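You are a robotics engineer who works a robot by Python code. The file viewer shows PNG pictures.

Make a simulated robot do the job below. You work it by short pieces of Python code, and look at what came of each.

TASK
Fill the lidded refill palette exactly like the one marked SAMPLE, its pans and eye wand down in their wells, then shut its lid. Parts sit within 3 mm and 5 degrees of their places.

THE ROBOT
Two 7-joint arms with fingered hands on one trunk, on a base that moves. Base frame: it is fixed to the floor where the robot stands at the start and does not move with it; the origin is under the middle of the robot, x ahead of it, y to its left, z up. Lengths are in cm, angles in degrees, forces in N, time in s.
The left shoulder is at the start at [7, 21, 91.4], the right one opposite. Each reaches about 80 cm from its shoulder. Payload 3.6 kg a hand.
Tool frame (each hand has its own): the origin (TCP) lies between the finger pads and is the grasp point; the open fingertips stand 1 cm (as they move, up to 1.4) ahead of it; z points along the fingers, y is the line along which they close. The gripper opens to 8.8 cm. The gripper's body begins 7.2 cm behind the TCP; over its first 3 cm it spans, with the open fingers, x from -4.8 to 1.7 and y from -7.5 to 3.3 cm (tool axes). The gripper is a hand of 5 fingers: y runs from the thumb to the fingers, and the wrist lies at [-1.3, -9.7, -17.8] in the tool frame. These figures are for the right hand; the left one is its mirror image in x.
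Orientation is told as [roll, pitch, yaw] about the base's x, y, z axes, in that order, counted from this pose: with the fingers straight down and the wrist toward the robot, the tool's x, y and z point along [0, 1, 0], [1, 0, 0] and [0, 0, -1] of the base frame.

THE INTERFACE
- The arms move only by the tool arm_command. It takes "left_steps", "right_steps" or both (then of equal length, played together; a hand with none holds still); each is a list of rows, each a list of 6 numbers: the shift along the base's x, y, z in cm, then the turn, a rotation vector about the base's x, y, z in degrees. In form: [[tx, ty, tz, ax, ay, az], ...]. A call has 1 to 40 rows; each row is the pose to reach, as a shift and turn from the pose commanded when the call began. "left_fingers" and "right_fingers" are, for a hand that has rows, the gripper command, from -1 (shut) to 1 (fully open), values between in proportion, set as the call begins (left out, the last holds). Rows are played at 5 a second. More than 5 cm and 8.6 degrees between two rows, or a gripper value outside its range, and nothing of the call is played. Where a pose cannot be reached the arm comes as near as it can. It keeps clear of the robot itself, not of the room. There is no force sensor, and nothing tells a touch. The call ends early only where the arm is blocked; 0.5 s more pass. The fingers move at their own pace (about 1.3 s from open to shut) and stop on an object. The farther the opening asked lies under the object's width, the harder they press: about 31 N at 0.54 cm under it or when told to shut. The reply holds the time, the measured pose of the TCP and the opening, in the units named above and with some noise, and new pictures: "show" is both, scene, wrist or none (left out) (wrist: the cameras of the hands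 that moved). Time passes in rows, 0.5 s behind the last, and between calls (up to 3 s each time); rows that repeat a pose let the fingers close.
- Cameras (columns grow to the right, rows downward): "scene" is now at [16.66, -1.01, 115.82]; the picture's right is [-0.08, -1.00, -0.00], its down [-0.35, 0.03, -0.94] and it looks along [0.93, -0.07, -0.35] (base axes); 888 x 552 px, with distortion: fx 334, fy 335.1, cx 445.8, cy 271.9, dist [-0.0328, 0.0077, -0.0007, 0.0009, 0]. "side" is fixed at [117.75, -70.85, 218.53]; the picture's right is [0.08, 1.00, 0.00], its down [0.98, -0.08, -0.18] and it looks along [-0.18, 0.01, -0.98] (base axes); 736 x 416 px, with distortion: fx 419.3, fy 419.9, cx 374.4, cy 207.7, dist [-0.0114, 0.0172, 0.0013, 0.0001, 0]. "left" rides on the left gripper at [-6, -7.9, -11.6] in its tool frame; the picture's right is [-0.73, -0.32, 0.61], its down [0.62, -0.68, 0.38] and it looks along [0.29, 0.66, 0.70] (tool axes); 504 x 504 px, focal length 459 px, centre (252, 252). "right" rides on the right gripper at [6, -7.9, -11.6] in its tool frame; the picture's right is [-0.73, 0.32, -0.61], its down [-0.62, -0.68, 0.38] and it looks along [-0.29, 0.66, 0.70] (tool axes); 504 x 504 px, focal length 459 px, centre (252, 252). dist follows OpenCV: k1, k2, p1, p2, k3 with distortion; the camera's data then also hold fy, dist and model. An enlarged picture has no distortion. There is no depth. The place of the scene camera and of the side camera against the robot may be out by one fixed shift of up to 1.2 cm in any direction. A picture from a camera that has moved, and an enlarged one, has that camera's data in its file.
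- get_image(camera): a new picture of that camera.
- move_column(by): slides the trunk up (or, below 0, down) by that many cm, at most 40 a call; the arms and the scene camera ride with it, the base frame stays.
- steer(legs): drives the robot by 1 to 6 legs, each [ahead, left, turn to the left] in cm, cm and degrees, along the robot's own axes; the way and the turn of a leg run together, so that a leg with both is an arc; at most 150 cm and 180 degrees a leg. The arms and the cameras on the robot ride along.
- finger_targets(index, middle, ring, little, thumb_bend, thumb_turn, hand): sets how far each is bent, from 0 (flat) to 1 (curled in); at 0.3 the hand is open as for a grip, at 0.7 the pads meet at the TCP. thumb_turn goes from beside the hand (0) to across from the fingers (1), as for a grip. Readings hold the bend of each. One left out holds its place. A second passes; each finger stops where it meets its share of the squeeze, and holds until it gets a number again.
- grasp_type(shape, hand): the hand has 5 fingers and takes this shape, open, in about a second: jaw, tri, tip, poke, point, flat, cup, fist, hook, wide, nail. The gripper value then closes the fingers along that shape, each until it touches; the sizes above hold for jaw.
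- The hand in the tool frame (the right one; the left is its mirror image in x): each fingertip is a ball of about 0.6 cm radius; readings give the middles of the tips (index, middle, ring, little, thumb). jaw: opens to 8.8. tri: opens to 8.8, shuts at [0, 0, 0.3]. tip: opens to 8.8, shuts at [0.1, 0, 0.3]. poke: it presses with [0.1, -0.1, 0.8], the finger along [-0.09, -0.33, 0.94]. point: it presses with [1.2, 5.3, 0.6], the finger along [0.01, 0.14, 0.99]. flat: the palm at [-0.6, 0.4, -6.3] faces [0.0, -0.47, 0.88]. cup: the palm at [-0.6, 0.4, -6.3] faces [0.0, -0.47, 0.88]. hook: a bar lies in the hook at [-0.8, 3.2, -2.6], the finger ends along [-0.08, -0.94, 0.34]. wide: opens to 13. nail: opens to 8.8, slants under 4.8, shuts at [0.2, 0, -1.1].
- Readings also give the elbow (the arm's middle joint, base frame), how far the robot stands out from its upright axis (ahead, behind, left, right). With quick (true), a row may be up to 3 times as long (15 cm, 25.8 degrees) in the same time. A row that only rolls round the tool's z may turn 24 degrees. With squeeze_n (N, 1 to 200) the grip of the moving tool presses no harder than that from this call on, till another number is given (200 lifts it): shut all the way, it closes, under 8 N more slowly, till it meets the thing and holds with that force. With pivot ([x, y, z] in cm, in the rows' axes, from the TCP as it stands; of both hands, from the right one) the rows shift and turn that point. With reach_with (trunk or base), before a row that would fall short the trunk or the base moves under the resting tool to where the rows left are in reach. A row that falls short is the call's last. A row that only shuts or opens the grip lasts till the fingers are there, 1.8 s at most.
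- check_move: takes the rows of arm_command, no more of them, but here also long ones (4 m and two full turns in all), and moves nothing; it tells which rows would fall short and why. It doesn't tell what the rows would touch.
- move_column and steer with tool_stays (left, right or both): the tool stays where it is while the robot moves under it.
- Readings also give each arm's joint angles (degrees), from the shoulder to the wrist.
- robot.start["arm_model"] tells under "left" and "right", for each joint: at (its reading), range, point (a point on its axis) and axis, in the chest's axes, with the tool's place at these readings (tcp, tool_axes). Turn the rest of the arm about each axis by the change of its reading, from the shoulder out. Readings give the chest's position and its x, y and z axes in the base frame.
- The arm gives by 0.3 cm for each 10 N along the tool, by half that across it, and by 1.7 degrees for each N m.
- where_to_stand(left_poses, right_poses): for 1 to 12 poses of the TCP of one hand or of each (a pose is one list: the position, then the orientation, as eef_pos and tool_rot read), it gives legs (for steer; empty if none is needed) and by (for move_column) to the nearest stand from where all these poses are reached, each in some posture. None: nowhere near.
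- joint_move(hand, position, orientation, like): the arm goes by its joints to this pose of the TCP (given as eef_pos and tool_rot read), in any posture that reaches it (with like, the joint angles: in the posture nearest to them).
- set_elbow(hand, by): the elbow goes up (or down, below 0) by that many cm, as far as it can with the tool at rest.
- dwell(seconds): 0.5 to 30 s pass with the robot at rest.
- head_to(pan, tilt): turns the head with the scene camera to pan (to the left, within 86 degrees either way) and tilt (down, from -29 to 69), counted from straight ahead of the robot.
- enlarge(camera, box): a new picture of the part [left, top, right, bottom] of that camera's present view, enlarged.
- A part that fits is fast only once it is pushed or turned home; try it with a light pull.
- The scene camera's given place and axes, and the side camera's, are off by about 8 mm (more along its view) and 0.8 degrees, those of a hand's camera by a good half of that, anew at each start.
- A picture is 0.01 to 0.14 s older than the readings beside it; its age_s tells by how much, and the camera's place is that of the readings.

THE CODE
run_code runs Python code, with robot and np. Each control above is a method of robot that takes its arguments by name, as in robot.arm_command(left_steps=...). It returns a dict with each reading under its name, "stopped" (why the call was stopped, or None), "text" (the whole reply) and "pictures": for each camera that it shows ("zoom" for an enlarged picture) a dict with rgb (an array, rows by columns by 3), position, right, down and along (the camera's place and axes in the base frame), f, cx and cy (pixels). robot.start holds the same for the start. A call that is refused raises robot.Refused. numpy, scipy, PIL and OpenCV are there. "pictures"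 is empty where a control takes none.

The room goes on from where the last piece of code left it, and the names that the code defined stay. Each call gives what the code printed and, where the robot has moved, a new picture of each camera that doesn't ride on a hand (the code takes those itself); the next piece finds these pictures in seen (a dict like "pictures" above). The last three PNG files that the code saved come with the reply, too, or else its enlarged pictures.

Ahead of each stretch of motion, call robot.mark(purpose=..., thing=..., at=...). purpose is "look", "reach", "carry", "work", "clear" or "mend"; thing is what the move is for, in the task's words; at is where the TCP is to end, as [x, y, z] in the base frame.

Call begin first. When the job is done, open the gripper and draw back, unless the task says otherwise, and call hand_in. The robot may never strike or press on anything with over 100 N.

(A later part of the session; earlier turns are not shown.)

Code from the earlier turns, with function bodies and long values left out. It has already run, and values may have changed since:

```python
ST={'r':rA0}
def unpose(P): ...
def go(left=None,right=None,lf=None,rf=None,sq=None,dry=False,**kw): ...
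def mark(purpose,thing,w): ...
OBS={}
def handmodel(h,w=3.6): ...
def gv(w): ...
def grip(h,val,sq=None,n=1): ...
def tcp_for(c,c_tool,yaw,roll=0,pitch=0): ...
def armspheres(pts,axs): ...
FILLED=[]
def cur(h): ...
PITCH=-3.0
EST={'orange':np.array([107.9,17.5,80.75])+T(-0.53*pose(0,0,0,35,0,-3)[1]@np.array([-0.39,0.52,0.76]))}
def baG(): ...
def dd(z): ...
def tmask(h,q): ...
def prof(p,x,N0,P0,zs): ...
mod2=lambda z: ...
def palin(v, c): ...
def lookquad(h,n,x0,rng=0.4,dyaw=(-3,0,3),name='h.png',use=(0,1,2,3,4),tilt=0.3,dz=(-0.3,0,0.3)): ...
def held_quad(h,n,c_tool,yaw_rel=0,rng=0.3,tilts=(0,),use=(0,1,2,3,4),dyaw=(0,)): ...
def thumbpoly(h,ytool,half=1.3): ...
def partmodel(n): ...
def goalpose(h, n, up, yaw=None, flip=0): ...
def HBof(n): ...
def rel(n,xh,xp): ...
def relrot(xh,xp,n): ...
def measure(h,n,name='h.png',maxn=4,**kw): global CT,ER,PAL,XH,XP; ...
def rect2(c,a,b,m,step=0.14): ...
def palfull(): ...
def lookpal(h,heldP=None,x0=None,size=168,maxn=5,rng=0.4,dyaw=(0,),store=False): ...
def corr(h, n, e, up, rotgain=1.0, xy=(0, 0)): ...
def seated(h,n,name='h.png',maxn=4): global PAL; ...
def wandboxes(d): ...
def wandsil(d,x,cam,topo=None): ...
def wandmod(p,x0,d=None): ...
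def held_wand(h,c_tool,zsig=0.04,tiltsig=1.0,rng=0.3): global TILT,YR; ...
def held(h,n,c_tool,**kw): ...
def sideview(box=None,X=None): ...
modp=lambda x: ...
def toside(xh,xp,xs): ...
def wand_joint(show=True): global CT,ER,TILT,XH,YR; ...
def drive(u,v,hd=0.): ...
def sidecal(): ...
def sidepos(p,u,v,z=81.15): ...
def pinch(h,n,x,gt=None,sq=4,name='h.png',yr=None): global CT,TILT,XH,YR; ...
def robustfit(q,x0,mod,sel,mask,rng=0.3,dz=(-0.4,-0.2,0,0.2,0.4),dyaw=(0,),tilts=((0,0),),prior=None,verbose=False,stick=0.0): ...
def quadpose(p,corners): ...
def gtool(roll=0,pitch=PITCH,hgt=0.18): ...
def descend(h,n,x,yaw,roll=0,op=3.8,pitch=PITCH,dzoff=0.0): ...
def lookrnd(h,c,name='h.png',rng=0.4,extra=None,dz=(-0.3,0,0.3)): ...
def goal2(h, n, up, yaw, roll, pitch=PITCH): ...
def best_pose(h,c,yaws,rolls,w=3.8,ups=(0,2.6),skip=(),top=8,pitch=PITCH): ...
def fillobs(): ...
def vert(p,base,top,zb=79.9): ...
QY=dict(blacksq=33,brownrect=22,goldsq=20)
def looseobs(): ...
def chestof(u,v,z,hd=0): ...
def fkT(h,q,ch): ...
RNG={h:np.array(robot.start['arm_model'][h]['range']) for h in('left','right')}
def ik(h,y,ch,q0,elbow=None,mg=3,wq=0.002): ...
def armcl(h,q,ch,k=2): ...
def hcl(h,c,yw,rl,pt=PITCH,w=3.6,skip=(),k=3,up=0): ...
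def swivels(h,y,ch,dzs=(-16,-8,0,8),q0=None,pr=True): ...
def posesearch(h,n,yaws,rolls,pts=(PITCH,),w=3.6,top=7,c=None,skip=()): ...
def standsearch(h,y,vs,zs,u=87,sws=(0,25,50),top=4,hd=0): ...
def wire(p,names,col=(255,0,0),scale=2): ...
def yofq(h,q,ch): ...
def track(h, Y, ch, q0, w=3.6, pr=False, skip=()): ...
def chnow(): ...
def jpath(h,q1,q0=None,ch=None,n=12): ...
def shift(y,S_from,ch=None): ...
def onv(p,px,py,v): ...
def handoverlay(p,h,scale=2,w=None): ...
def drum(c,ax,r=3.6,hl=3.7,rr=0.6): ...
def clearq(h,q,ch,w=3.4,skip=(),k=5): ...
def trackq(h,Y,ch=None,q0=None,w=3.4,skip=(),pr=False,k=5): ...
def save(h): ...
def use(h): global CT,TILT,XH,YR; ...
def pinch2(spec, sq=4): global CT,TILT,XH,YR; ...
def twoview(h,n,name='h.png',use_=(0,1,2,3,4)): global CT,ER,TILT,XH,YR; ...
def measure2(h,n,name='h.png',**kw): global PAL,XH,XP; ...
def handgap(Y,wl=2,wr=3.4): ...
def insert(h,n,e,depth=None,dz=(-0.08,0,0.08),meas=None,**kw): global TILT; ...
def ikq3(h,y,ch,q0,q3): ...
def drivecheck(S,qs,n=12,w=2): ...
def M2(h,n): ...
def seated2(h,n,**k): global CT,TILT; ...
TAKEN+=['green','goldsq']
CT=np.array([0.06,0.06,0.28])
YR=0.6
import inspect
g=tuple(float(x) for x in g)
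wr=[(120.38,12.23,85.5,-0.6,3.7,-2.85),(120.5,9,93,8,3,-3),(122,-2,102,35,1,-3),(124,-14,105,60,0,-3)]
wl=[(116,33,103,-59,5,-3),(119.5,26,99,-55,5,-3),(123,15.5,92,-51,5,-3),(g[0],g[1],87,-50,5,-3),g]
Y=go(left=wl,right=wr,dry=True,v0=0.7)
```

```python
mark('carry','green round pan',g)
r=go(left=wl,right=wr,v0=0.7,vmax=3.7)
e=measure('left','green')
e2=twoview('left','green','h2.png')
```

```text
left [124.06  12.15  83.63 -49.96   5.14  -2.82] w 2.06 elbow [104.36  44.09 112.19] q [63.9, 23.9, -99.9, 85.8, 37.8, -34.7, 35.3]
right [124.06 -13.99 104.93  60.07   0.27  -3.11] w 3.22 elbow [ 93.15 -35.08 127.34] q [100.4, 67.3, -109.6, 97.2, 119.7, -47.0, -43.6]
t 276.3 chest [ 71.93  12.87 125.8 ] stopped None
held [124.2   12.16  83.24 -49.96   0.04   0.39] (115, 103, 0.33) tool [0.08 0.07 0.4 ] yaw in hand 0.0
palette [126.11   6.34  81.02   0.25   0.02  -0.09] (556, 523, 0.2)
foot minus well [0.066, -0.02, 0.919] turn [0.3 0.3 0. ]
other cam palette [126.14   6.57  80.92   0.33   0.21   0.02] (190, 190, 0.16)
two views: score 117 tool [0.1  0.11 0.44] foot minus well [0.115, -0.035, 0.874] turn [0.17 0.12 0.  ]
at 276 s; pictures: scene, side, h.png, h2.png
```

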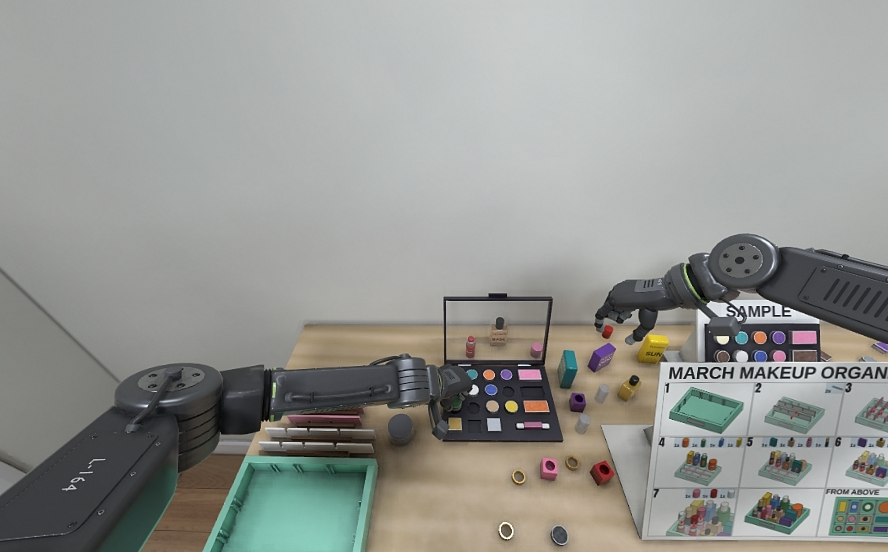

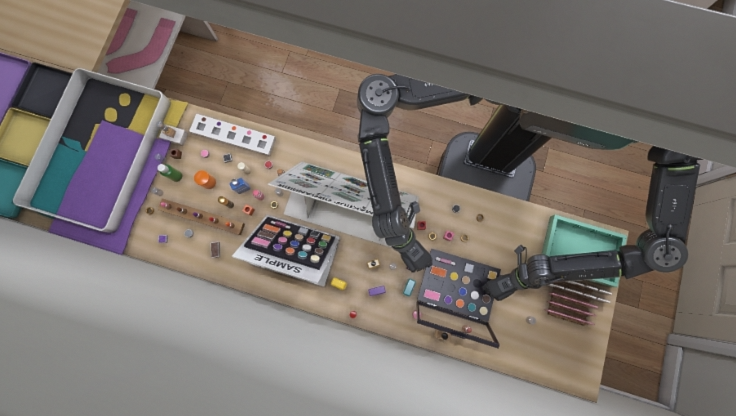

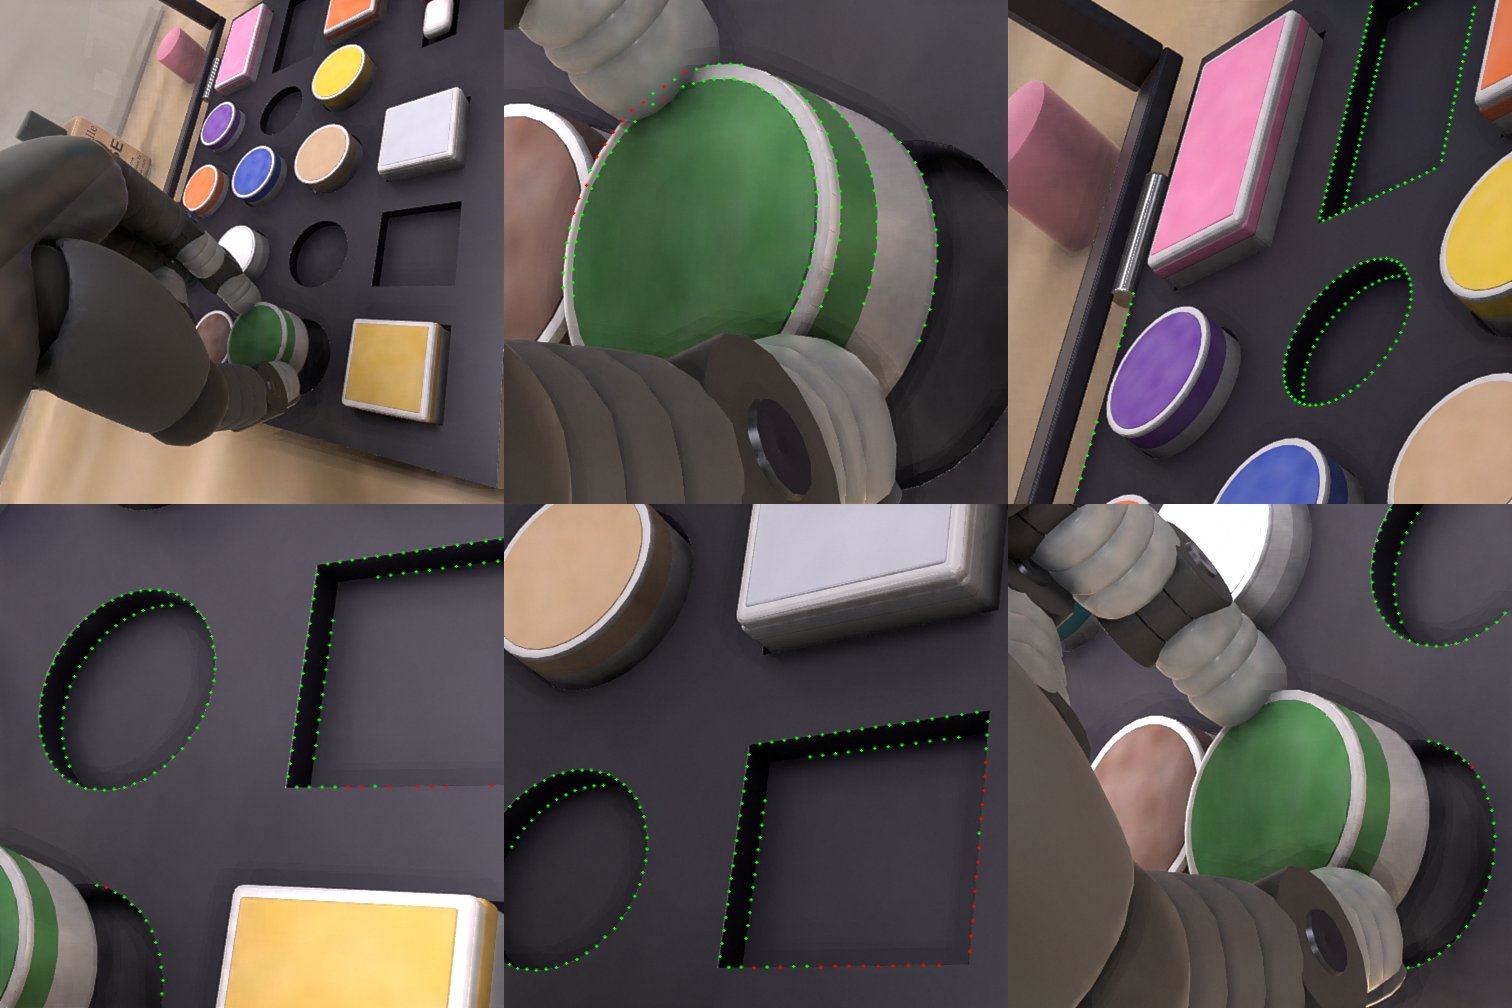

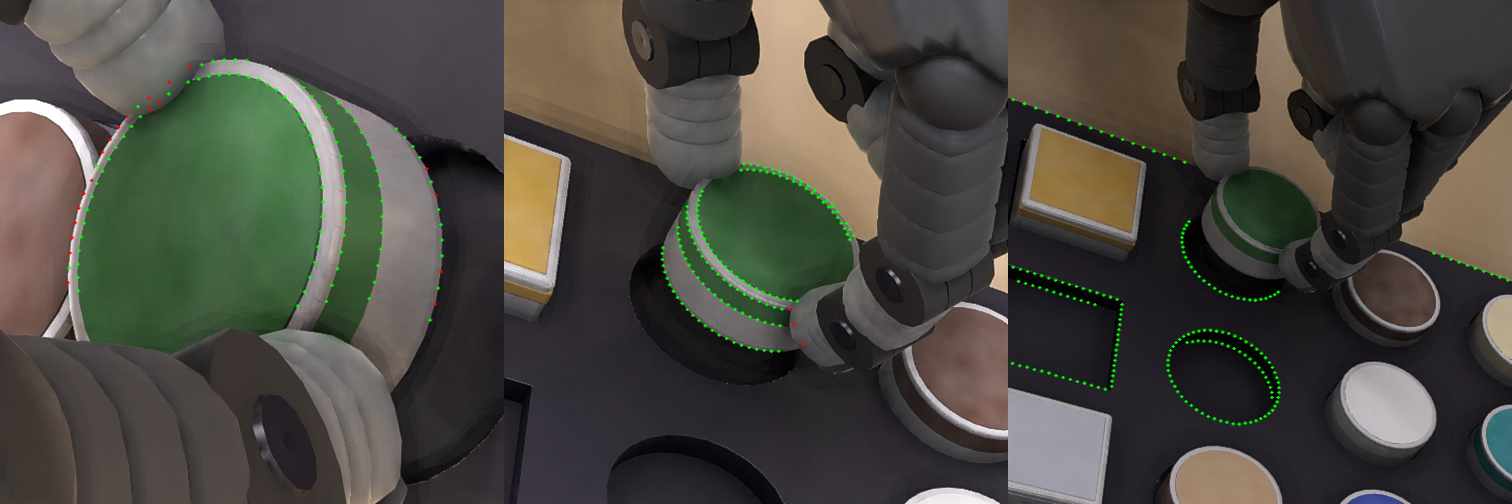

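```python
mark('carry','green round pan',(124.0,12.18,82.37))
e=insert('left','green',(e+e2)/2,depth=0.36)
e2=twoview('left','green','h2.png',use_=(0,1,2,3))
```

```text
t 277.2 left [124.09  12.43  82.89 -50.12   5.13  -2.87] moved [ 0.03  0.27 -0.73] asked [-0.09  0.03 -0.77] w 2.06
held [124.22  12.44  82.52 -50.12   0.09   0.46] (113, 101, 0.32) tool [0.07 0.06 0.38] yaw in hand 0.0
palette [126.22   6.41  81.06   0.05  -0.05  -0.15] (465, 420, 0.21)
foot minus well [-0.045, 0.189, 0.171] turn [0.46 0.37 0.  ]
t 277.7 left [124.02  12.13  82.69 -50.06   5.15  -2.86] moved [-0.07 -0.3  -0.2 ] asked [ 0.04 -0.16 -0.05] w 2.06
held [124.16  12.13  82.32 -50.06   0.08   0.41] (113, 101, 0.31) tool [0.07 0.06 0.38] yaw in hand 0.0
palette [126.15   6.29  80.98   0.15  -0.01  -0.11] (457, 411, 0.21)
foot minus well [-0.027, 0.004, 0.05] turn [0.38 0.31 0.  ]
t 278.8 left [123.99  12.14  82.33 -49.96   5.08  -2.81] moved [-0.04  0.02 -0.37] asked [ 0.02 -0.   -0.41] w 2.06
held [124.16  12.18  81.9  -49.96   0.1   -0.32] (98, 82, 0.29) tool [0.12 0.06 0.44] yaw in hand 0.0
palette [126.1    6.41  80.91   0.23   0.    -0.02] (462, 415, 0.21)
foot minus well [0.041, -0.076, -0.303] turn [-0.19 -0.25  0.  ]
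other cam palette [126.14   6.52  80.92   0.32   0.24   0.04] (165, 165, 0.16)
two views: score 80 tool [0.11 0.05 0.41] foot minus well [0.026, -0.061, -0.276] turn [ 0.16 -0.43  0.  ]
at 279 s; pictures: scene, side, z0.png, h.png, h2.png
```

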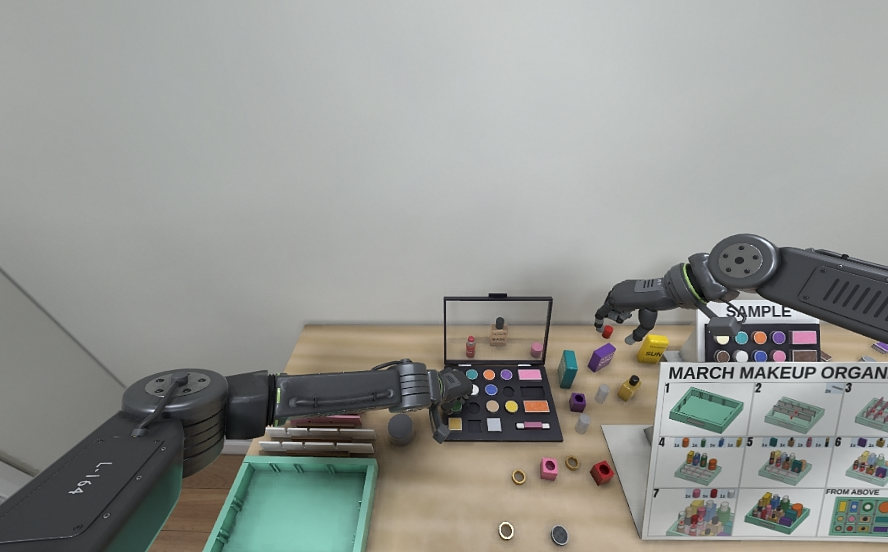

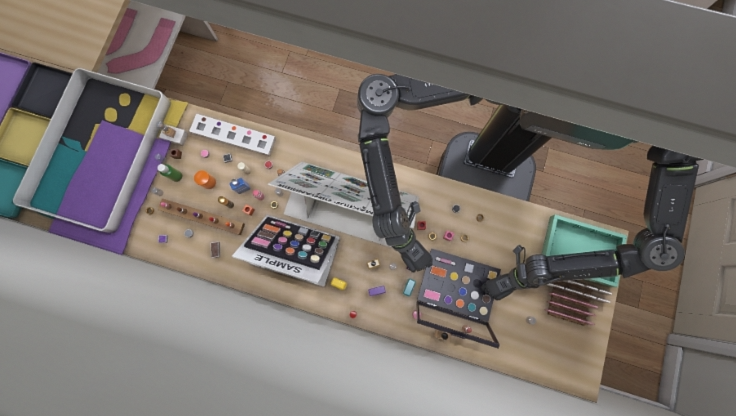

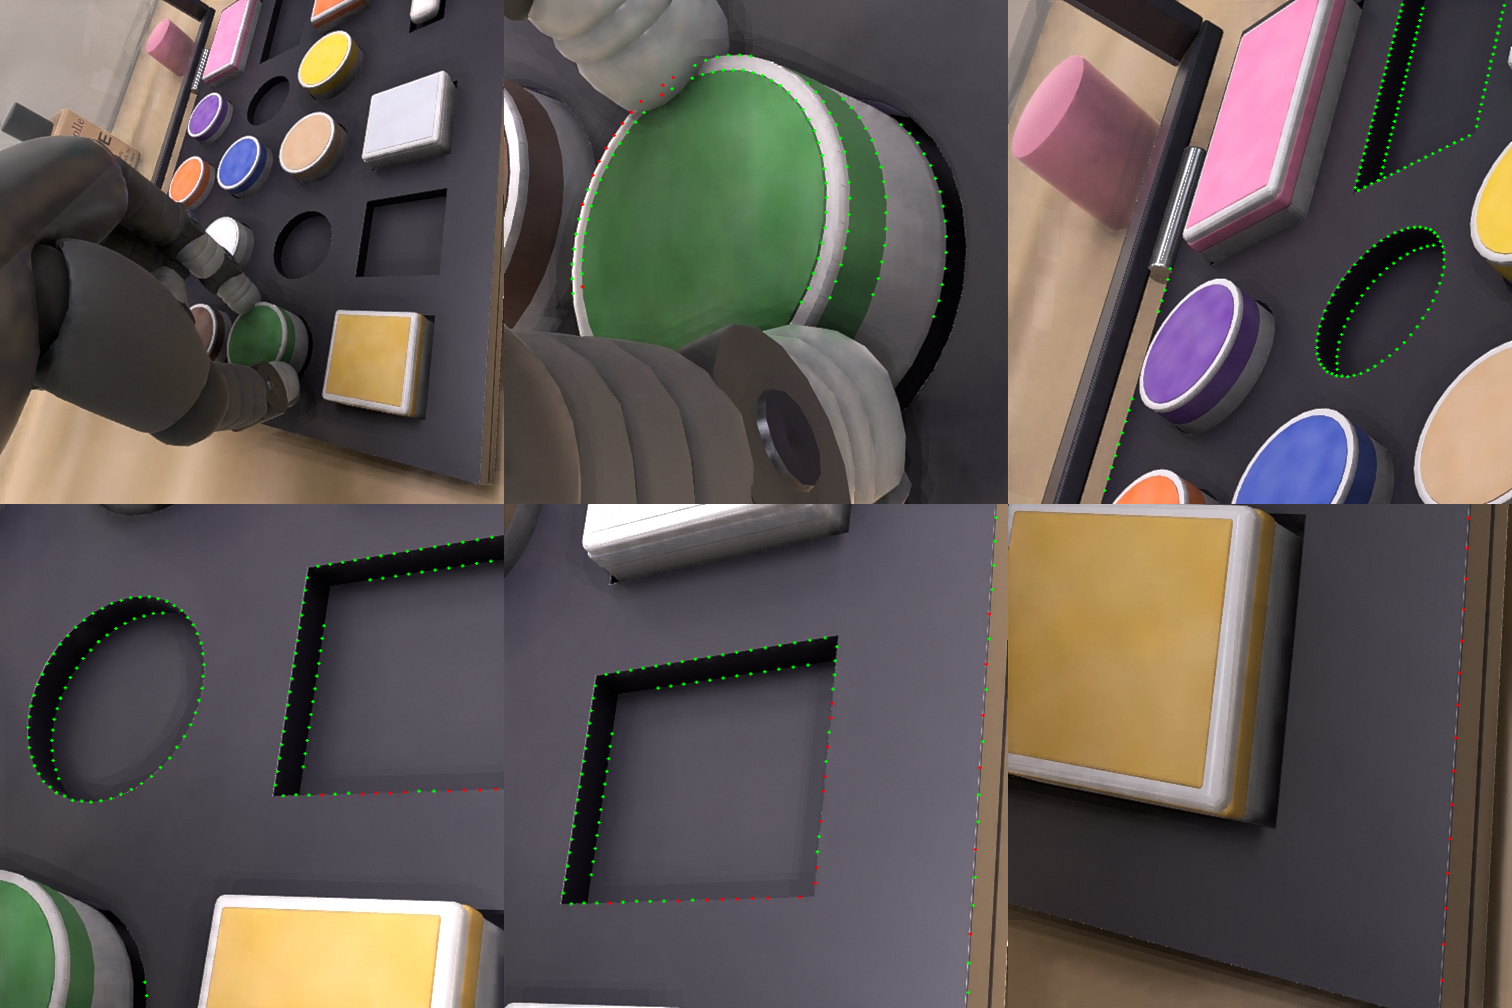

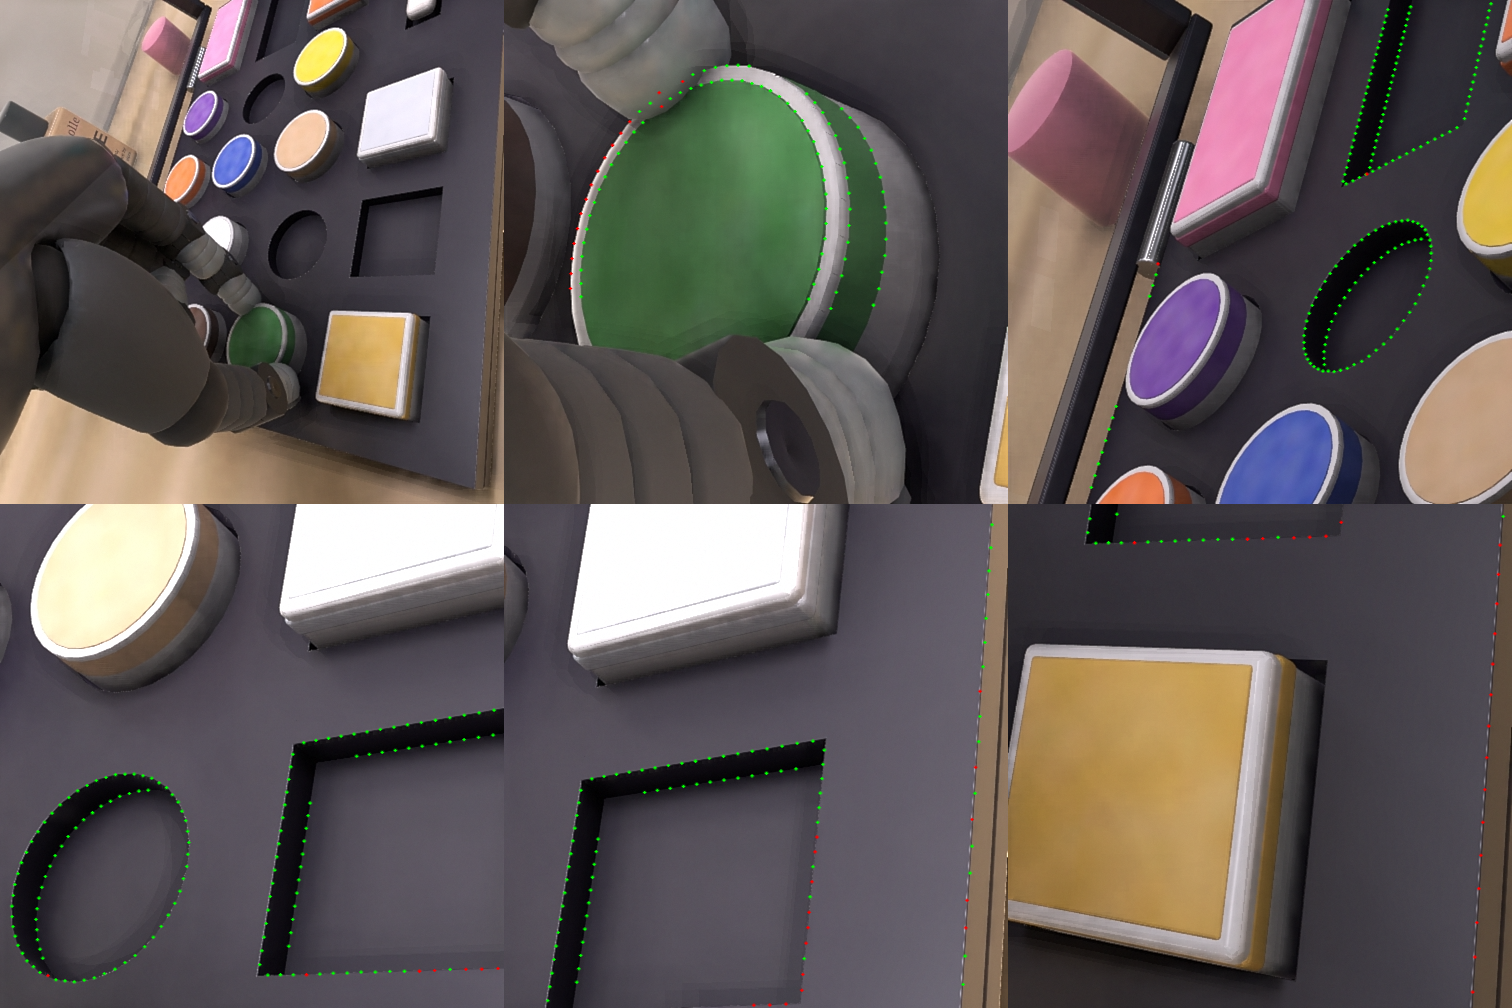

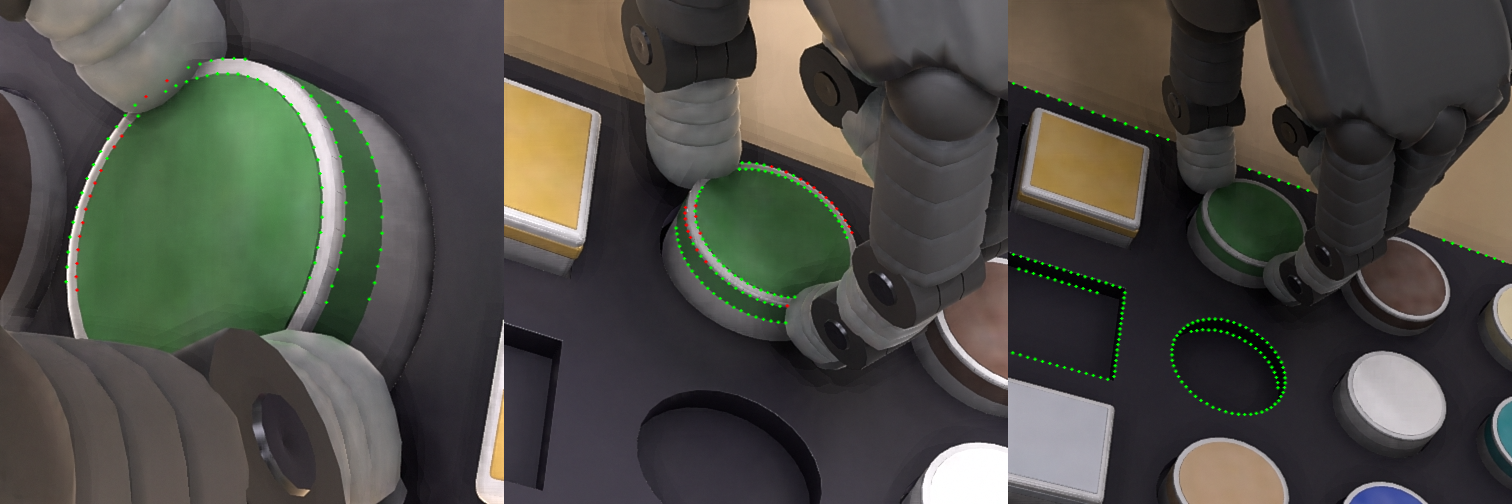

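```python
mark('clear','green round pan',(124.0,12.15,82.33))
r=grip('left',gv(3.1))
seated('left','green')
e2=seated2('left','green',name='h2.png')
```

```text
t 280.5 w 2.98 tips [0.02, 2.11, 0.49] [0.0, -2.33, 0.33] [123.99  12.16  82.34 -49.96   5.09  -2.82]
palette [126.1    6.41  80.94   0.24  -0.01  -0.03] (464, 414, 0.24)
green top minus well [0.019, -0.07, 0.81] turn [-0.02 -0.4   0.  ] (104, 104, 0.23)
palette [126.1    6.41  80.94   0.24  -0.01  -0.03] (464, 415, 0.23)
other cam palette [126.13   6.54  80.93   0.34   0.23   0.03] (165, 165, 0.12)
two views: score 110 tool [0.08 0.04 0.6 ] foot minus well [0.031, -0.057, -0.478] turn [ 0.4  -0.63  0.  ]
at 280 s; pictures: scene, side, h.png, h2.png
```

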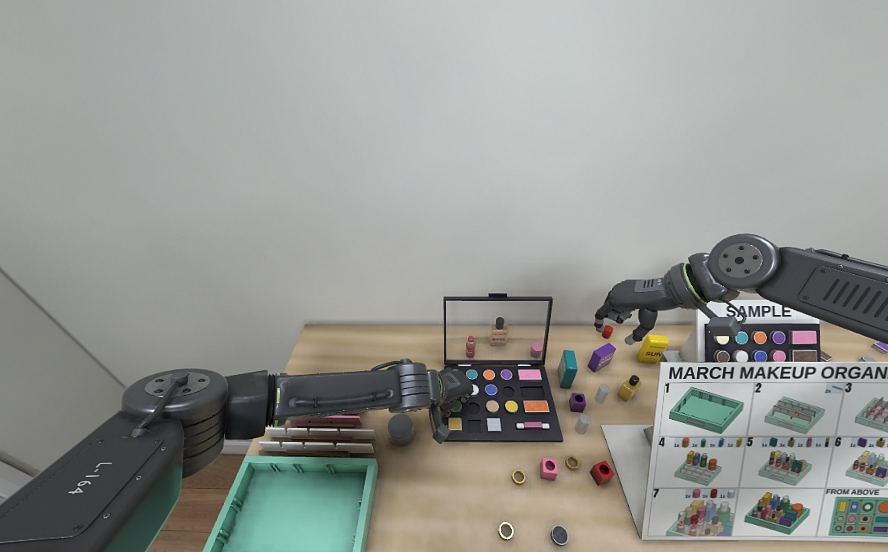

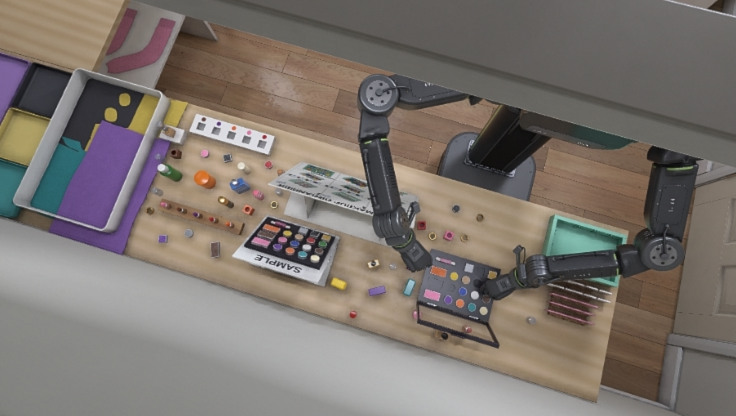

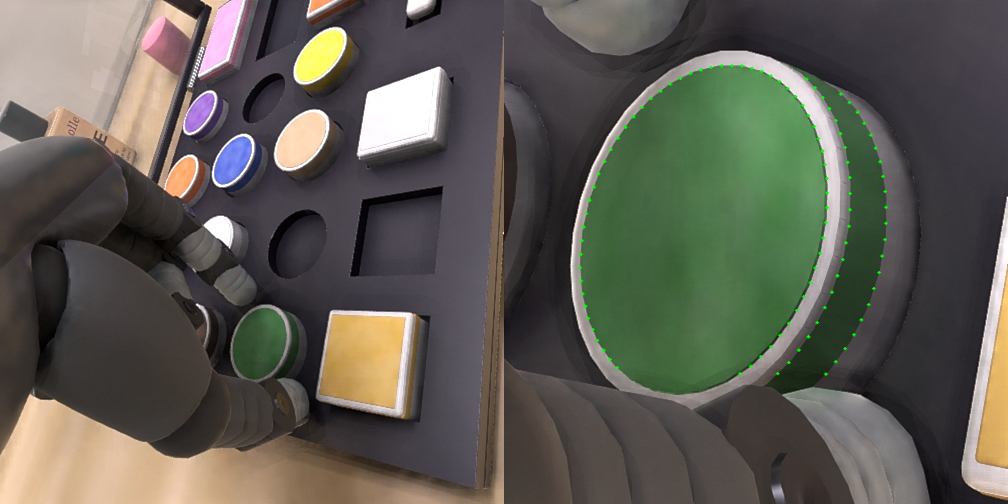

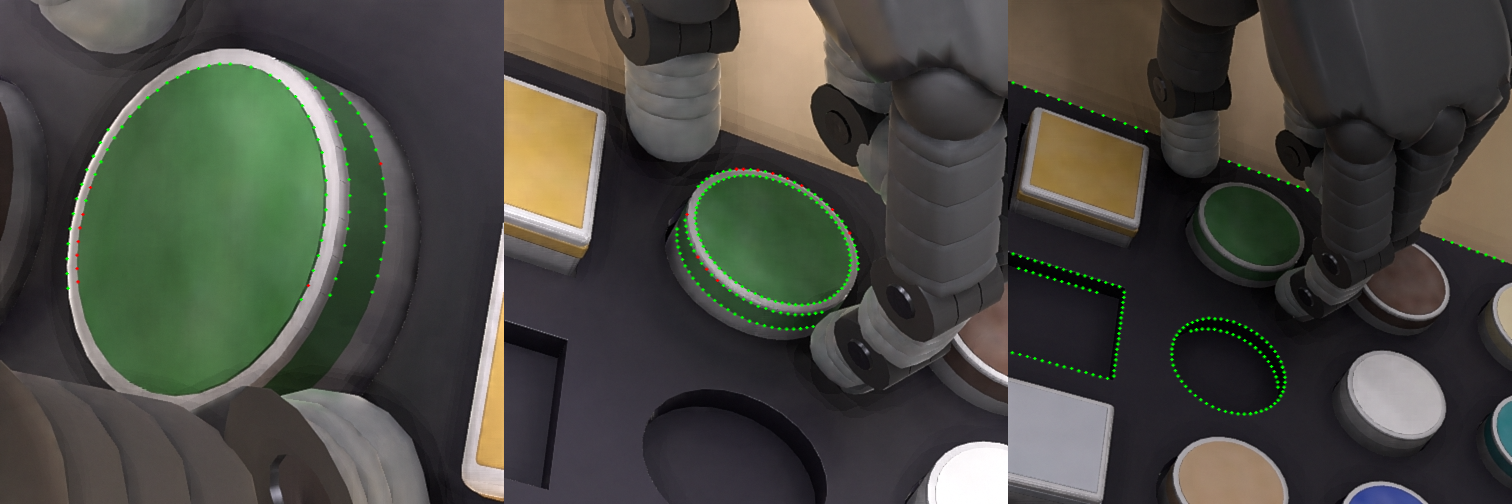

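```python
FILLED.append('green');PAL=np.array([126.17,6.36,81.05,0.22,0,0]);fillobs()
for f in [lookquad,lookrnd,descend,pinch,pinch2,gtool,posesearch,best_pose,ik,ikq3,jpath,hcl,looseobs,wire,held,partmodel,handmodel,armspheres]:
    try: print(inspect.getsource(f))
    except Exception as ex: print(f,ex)
print(TAKEN)
for n,o in OBS.items():
    if not n.startswith('in_'): print(n,[np.round(x,1).tolist() if not isinstance(x,str) else x for x in o][:3] if isinstance(o,(tuple,list)) else o)
```

```text
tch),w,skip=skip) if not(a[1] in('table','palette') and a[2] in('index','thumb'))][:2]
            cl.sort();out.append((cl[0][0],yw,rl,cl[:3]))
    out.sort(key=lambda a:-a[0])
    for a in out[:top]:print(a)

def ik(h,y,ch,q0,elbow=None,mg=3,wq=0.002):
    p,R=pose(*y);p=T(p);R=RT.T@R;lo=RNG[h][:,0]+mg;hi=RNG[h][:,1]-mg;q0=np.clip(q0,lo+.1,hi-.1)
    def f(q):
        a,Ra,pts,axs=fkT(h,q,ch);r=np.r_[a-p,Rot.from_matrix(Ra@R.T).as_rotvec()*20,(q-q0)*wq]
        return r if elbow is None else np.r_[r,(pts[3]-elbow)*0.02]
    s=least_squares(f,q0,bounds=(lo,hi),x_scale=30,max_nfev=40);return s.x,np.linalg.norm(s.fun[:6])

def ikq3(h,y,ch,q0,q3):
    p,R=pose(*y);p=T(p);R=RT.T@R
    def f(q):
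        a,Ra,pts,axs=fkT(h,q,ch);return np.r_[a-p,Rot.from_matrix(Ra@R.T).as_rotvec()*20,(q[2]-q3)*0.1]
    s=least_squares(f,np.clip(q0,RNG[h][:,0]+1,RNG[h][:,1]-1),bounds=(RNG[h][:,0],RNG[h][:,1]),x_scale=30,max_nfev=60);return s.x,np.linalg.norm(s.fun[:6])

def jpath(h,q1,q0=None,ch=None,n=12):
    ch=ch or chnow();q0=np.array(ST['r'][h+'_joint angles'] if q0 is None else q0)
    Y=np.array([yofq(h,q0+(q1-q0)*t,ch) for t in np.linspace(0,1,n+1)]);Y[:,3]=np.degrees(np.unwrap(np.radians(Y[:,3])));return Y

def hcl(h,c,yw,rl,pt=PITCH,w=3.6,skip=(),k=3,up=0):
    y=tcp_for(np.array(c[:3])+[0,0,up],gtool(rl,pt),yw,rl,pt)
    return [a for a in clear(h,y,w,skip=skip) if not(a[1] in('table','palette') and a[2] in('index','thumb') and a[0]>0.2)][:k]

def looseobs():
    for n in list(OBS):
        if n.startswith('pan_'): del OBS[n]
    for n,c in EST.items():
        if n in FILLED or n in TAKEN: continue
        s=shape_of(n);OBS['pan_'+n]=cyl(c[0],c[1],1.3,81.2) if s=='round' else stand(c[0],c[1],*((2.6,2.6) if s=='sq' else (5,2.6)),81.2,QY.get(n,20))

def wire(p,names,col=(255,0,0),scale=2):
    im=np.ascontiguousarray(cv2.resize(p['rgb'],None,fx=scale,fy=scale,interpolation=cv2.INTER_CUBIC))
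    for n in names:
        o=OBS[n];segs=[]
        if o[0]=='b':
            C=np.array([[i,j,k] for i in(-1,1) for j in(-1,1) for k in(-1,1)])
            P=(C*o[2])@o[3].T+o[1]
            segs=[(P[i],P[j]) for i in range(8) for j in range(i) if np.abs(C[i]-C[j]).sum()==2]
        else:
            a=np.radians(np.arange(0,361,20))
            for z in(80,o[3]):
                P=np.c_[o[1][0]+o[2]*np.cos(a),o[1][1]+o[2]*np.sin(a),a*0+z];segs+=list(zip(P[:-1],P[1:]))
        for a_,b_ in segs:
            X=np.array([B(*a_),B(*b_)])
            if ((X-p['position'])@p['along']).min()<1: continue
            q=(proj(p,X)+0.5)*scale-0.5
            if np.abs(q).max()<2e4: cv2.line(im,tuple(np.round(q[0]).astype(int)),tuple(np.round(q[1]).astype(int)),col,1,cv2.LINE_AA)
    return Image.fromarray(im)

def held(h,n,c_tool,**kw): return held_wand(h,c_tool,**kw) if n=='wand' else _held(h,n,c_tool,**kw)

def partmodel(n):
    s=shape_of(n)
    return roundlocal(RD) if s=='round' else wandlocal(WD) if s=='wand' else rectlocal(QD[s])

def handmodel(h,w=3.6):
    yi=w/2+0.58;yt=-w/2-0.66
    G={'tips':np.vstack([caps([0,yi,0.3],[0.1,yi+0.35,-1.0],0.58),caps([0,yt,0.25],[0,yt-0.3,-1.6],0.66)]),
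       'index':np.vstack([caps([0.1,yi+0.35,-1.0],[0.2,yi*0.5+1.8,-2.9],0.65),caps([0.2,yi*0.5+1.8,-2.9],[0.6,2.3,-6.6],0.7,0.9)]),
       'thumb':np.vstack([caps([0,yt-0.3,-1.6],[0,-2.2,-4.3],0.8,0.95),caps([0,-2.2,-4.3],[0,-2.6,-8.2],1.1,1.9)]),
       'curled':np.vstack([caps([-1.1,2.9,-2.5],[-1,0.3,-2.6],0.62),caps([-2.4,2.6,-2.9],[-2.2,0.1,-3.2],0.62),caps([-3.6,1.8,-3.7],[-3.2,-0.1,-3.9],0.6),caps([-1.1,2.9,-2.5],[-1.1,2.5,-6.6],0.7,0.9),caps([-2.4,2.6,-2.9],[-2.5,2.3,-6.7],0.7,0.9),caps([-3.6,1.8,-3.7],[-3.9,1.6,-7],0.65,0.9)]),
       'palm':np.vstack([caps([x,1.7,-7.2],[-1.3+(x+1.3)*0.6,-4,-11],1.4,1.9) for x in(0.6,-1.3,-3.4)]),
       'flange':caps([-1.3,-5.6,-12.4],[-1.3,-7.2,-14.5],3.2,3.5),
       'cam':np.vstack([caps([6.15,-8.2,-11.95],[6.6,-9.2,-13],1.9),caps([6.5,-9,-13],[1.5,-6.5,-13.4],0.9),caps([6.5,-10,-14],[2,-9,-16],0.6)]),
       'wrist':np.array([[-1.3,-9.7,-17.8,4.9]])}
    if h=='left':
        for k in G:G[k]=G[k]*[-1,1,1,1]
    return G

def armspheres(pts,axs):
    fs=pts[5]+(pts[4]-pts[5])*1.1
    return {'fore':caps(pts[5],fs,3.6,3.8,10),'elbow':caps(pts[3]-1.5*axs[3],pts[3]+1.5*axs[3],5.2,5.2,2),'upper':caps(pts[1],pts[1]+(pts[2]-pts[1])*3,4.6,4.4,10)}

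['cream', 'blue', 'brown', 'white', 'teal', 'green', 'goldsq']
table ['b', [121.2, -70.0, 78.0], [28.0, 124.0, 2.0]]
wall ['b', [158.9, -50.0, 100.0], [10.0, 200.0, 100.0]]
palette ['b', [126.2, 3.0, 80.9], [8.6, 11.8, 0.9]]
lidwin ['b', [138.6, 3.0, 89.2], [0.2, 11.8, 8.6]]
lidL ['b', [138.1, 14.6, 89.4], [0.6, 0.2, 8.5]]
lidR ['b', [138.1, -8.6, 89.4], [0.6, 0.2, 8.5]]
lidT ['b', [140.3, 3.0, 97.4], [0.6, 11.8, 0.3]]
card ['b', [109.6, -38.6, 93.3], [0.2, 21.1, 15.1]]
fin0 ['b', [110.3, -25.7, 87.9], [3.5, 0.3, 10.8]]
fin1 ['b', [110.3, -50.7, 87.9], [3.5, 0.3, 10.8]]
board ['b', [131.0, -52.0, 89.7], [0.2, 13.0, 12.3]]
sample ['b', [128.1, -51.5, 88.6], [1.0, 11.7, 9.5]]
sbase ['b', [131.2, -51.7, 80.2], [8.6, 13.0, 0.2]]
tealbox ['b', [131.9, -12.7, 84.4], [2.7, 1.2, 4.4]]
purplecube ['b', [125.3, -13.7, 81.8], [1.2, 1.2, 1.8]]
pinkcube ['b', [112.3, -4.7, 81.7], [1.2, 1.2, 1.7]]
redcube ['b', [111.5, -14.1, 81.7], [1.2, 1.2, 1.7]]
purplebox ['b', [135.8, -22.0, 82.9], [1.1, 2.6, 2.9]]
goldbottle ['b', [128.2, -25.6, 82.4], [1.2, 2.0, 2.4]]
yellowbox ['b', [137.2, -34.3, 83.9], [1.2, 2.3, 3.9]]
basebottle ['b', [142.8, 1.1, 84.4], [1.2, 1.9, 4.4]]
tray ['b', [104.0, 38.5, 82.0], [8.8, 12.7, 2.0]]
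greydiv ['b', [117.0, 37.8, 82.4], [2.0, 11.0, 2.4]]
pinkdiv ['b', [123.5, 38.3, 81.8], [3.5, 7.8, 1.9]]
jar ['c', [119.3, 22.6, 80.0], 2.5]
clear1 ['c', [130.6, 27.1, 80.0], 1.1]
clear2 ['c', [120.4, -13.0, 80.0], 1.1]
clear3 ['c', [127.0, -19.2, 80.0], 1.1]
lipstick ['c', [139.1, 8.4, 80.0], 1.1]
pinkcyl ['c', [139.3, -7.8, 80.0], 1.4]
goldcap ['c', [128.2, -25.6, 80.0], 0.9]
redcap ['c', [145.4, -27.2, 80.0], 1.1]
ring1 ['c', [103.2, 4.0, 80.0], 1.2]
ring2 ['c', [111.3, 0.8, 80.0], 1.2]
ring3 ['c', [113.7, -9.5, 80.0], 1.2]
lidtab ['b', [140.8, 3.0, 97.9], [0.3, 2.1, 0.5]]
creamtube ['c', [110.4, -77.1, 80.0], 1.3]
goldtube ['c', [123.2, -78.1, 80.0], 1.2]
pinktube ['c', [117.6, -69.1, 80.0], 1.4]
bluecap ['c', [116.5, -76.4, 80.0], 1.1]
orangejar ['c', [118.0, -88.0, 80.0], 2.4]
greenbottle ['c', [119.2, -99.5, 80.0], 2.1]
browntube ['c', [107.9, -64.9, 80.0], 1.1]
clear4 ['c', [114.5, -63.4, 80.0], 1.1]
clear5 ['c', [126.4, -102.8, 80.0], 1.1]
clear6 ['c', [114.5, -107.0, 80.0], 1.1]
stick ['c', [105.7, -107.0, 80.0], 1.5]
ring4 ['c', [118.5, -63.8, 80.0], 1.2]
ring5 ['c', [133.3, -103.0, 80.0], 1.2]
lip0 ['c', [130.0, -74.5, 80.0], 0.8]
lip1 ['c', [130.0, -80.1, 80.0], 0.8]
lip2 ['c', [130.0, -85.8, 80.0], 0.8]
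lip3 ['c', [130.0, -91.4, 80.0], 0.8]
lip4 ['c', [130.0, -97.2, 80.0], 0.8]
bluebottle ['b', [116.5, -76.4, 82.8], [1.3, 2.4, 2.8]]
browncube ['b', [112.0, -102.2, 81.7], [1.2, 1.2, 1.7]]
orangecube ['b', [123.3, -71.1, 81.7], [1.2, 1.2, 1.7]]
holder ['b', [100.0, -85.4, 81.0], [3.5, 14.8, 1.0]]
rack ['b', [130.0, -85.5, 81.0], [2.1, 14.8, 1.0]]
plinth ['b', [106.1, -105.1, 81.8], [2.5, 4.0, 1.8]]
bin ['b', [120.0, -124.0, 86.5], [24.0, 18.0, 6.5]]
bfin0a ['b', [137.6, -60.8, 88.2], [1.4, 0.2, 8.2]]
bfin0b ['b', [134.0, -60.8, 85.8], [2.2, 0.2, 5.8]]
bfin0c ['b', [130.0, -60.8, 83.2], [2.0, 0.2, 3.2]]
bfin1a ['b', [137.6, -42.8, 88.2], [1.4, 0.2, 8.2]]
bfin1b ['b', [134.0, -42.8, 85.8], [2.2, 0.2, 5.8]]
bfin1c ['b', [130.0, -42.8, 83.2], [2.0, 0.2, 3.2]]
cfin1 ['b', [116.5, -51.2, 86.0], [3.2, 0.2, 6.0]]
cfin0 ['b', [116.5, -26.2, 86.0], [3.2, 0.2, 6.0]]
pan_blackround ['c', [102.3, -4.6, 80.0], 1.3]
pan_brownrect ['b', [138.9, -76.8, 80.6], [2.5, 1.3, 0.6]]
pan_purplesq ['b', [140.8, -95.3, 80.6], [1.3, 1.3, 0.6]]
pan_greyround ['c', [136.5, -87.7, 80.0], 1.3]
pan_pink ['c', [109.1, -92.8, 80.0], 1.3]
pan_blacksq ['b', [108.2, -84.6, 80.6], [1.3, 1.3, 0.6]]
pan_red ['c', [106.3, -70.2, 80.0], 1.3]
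at 280 s; pictures: none, as the robot has not moved
```

```python
z=robot.enlarge(camera='side',box=[140,110,300,270])
```

```text
at 280 s; pictures: 1685_zoom.png
```

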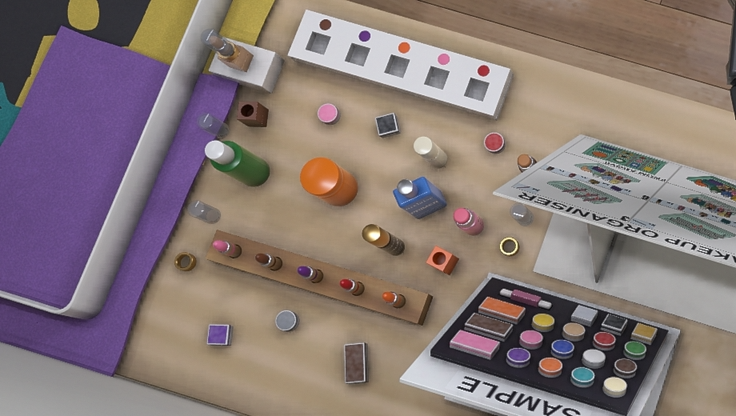

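```python
print(RNG['left'].tolist(),RNG['right'].tolist(),EST,QY)
cb=np.array([139.0,-76.8,81.2]);ck=np.array([108.4,-84.9,81.2])
for yw in (22.6,):
    for rl in (-10,0,10): print('left brownrect',yw,rl,hcl('left',cb,yw,rl,w=6.2,skip=('pan_brownrect',)))
for yw in (33,-57,123):
    for rl in (-10,0,10): print('right blacksq',yw,rl,hcl('right',ck,yw,rl,w=3.8,skip=('pan_blacksq',)))
def evalq(h,y,ch,q0,w,skip):
    best=None
    q,er=ikq3(h,y,ch,np.array(q0,float),-110)
    mg=np.minimum(q-RNG[h][:,0],RNG[h][:,1]-q).min()
    return q,er,mg,clearq(h,q,ch,w,skip)[:3]
yl=tcp_for(cb,gtool(0),22.6,0,PITCH)
for su in (76,81,86):
  for sv in (-80,-90,-100):
    for cz in (116,125):
        ch=chestof(su,sv,cz)
        q,er,mg,cl=evalq('left',yl,ch,[60,20,-110,70,20,-50,80],6.2,('pan_brownrect',))
        s=f'{su} {sv} {cz} L {q.round(0).astype(int).tolist()} {er:.1f} {mg:.0f} {[c for c in cl if c[1] not in ("table",)][0]}'
        for yw in (33,-57):
            q,er,mg,cl=evalq('right',tcp_for(ck,gtool(0),yw,0,PITCH),ch,[70,30,-110,110,30,-60,60],3.8,('pan_blacksq',))
            s+=f' | R{yw} {q.round(0).astype(int).tolist()} {er:.1f} {mg:.0f}'
        print(s)
```

```text
[[-66.0, 170.0], [-23.0, 147.0], [-147.0, 147.0], [2.0, 144.0], [-164.0, 164.0], [-81.0, 81.0], [-172.0, 172.0]] [[-66.0, 170.0], [-23.0, 147.0], [-147.0, 147.0], [2.0, 144.0], [-164.0, 164.0], [-81.0, 81.0], [-172.0, 172.0]] {'orange': array([107.54,  17.5 ,  81.14]), 'pinkrect': array([109.95,   7.45,  81.15,  33.5 ]), 'wand': array([104.1, -11.3,  81.1, -79.5]), 'orangerect': array([141.32,  44.9 ,  81.27,  38.6 ]), 'blackround': array([102.34,  -4.55,  81.15]), 'tan': array([132.49,  22.22,  81.15]), 'purple': array([141.93,  16.22,  81.17]), 'brown': array([136.  ,  35.15,  81.15]), 'silversq': array([144.63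,  28.88,  81.15,  43.33]), 'blue': array([127.85, -32.1 ,  81.15]), 'white': array([143.97, -33.41,  81.15]), 'green': array([143.9 , -15.6 ,  81.15]), 'cream': array([144.43, -56.21,  81.17]), 'teal': array([140.6 , -69.08,  81.15]), 'brownrect': array([138.9 , -76.83,  81.15]), 'goldsq': array([142.3 , -83.75,  81.15]), 'purplesq': array([140.79, -95.31,  81.15]), 'greyround': array([136.55, -87.66,  81.15]), 'pink': array([109.06, -92.78,  81.15]), 'blacksq': array([108.25, -84.6 ,  81.15]), 'red': array([106.32, -70.23,  81.15])} {'blacksq': 33, 'brownrect': 22, 'goldsq': 20}
left brownrect 22.6 -10 [(2.26, 'rack', 'thumb'), (3.56, 'lip0', 'flange'), (3.74, 'lip1', 'thumb')]
left brownrect 22.6 0 [(2.4, 'rack', 'thumb'), (3.75, 'lip1', 'thumb'), (4.61, 'lip0', 'palm')]
left brownrect 22.6 10 [(2.53, 'rack', 'thumb'), (3.79, 'lip1', 'thumb'), (4.41, 'lip2', 'cam')]
right blacksq 33 -10 [(1.62, 'holder', 'thumb'), (3.32, 'creamtube', 'index'), (3.89, 'orangejar', 'curled')]
right blacksq 33 0 [(1.82, 'holder', 'thumb'), (3.26, 'orangejar', 'curled'), (4.05, 'creamtube', 'index')]
right blacksq 33 10 [(1.99, 'holder', 'thumb'), (2.42, 'orangejar', 'palm'), (4.28, 'pan_pink', 'curled')]
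right blacksq -57 -10 [(2.86, 'creamtube', 'thumb'), (2.89, 'holder', 'tips'), (3.98, 'pan_pink', 'tips')]
right blacksq -57 0 [(2.63, 'holder', 'thumb'), (3.93, 'creamtube', 'thumb'), (3.94, 'pan_pink', 'tips')]
right blacksq -57 10 [(2.33, 'holder', 'thumb'), (3.66, 'pan_pink', 'curled'), (4.67, 'creamtube', 'thumb')]
right blacksq 123 -10 [(2.5, 'holder', 'index'), (3.03, 'creamtube', 'curled'), (3.52, 'pan_pink', 'thumb')]
right blacksq 123 0 [(2.53, 'creamtube', 'curled'), (2.73, 'holder', 'index'), (3.75, 'pan_pink', 'thumb')]
right blacksq 123 10 [(2.02, 'creamtube', 'curled'), (2.94, 'holder', 'index'), (3.2, 'orangejar', 'palm')]
76 -80 116 L [81, 7, -110, 67, 46, -69, 101] 0.0 12 (-0.8, 'card', 'elbow') | R33 [64, 43, -110, 140, 9, -71, 80] 0.0 4 | R-57 [103, -8, -133, 115, 86, -81, 172] 3.2 0
76 -80 125 L [69, 1, -110, 50, 39, -60, 100] 0.0 21 (1.57, 'card', 'fore') | R33 [51, 41, -110, 125, -3, -62, 80] 0.0 19 | R-57 [86, -7, -138, 104, 73, -81, 172] 3.3 0
76 -90 116 L [82, 24, -110, 78, 43, -65, 99] 0.0 16 (-0.13, 'card', 'fore') | R33 [67, 20, -110, 129, 16, -80, 88] 0.0 1 | R-57 [103, -23, -130, 101, 94, -81, 172] 1.9 0
76 -90 125 L [70, 18, -110, 64, 36, -57, 100] 0.0 24 (2.4, 'rack', 'thumb') | R33 [52, 21, -110, 116, 2, -71, 84] 0.0 10 | R-57 [84, -23, -137, 89, 82, -81, 172] 2.1 0
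76 -100 116 L [82, 37, -110, 82, 41, -58, 92] 0.0 23 (2.18, 'card', 'fore') | R33 [70, 0, -110, 113, 23, -80, 93] 0.0 1 | R-57 [96, -23, -122, 92, 87, -81, 171] 5.4 0
76 -100 125 L [71, 31, -110, 69, 34, -50, 96] 0.0 31 (2.4, 'rack', 'thumb') | R33 [54, 2, -110, 100, 9, -73, 86] 0.0 8 | R-57 [77, -23, -128, 80, 73, -81, 168] 5.5 0
81 -80 116 L [81, 12, -110, 82, 42, -76, 109] 0.0 5 (-2.72, 'card', 'elbow') | R33 [56, 42, -110, 144, 2, -79, 79] 1.0 0 | R-57 [103, -11, -132, 118, 91, -81, 172] 5.3 0
81 -80 125 L [69, 8, -110, 69, 34, -69, 109] 0.0 12 (0.04, 'card', 'elbow') | R33 [43, 42, -110, 130, -11, -68, 80] 0.0 13 | R-57 [85, -9, -138, 106, 77, -81, 172] 5.3 0
81 -90 116 L [81, 29, -110, 93, 38, -72, 105] 0.0 9 (-1.96, 'card', 'elbow') | R33 [73, 15, -119, 134, 15, -81, 100] 1.2 0 | R-57 [102, -23, -127, 104, 97, -81, 172] 4.1 0
81 -90 125 L [70, 24, -110, 80, 30, -65, 108] 0.0 16 (1.46, 'card', 'elbow') | R33 [45, 21, -110, 121, -4, -78, 83] 0.0 3 | R-57 [83, -23, -135, 93, 84, -81, 172] 4.2 0
81 -100 116 L [81, 44, -110, 96, 36, -64, 98] 0.0 17 (0.15, 'card', 'fore') | R33 [79, -9, -119, 117, 28, -81, 109] 0.4 0 | R-57 [95, -23, -120, 97, 89, -81, 172] 6.6 0
81 -100 125 L [70, 38, -110, 84, 27, -57, 103] 0.0 24 (2.4, 'rack', 'thumb') | R33 [47, 1, -110, 105, 3, -80, 86] 0.0 1 | R-57 [76, -23, -127, 85, 74, -81, 172] 6.5 0
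86 -80 116 L [83, 15, -113, 95, 42, -81, 117] 0.2 0 (1.24, 'card', 'elbow') | R33 [41, 42, -108, 144, -11, -81, 76] 3.3 0 | R-57 [115, -23, -135, 121, 106, -66, 172] 6.9 0
86 -80 125 L [68, 12, -110, 82, 29, -77, 115] 0.0 4 (0.53, 'card', 'elbow') | R33 [34, 43, -110, 134, -20, -73, 78] 0.0 8 | R-57 [83, -13, -138, 107, 81, -81, 172] 7.4 0
86 -90 116 L [80, 33, -110, 105, 34, -79, 111] 0.0 2 (-1.93, 'card', 'elbow') | R33 [99, -18, -135, 138, 28, -81, 142] 1.0 0 | R-57 [101, -23, -125, 108, 99, -81, 172] 6.3 0
86 -90 125 L [68, 29, -110, 92, 24, -72, 113] 0.0 9 (0.64, 'card', 'elbow') | R33 [34, 23, -107, 124, -13, -81, 78] 0.5 0 | R-57 [81, -23, -134, 96, 85, -81, 172] 6.3 0
86 -100 116 L [80, 50, -110, 109, 31, -70, 103] 0.0 11 (-0.83, 'card', 'elbow') | R33 [90, -23, -125, 120, 35, -81, 128] 0.5 0 | R-57 [93, -23, -118, 100, 91, -81, 172] 8.3 0
86 -100 125 L [68, 44, -110, 96, 21, -63, 108] 0.0 18 (2.24, 'card', 'fore') | R33 [33, 5, -105, 108, -8, -81, 77] 1.2 0 | R-57 [74, -23, -126, 89, 75, -81, 172] 8.0 0
at 280 s; pictures: none, as the robot has not moved
```

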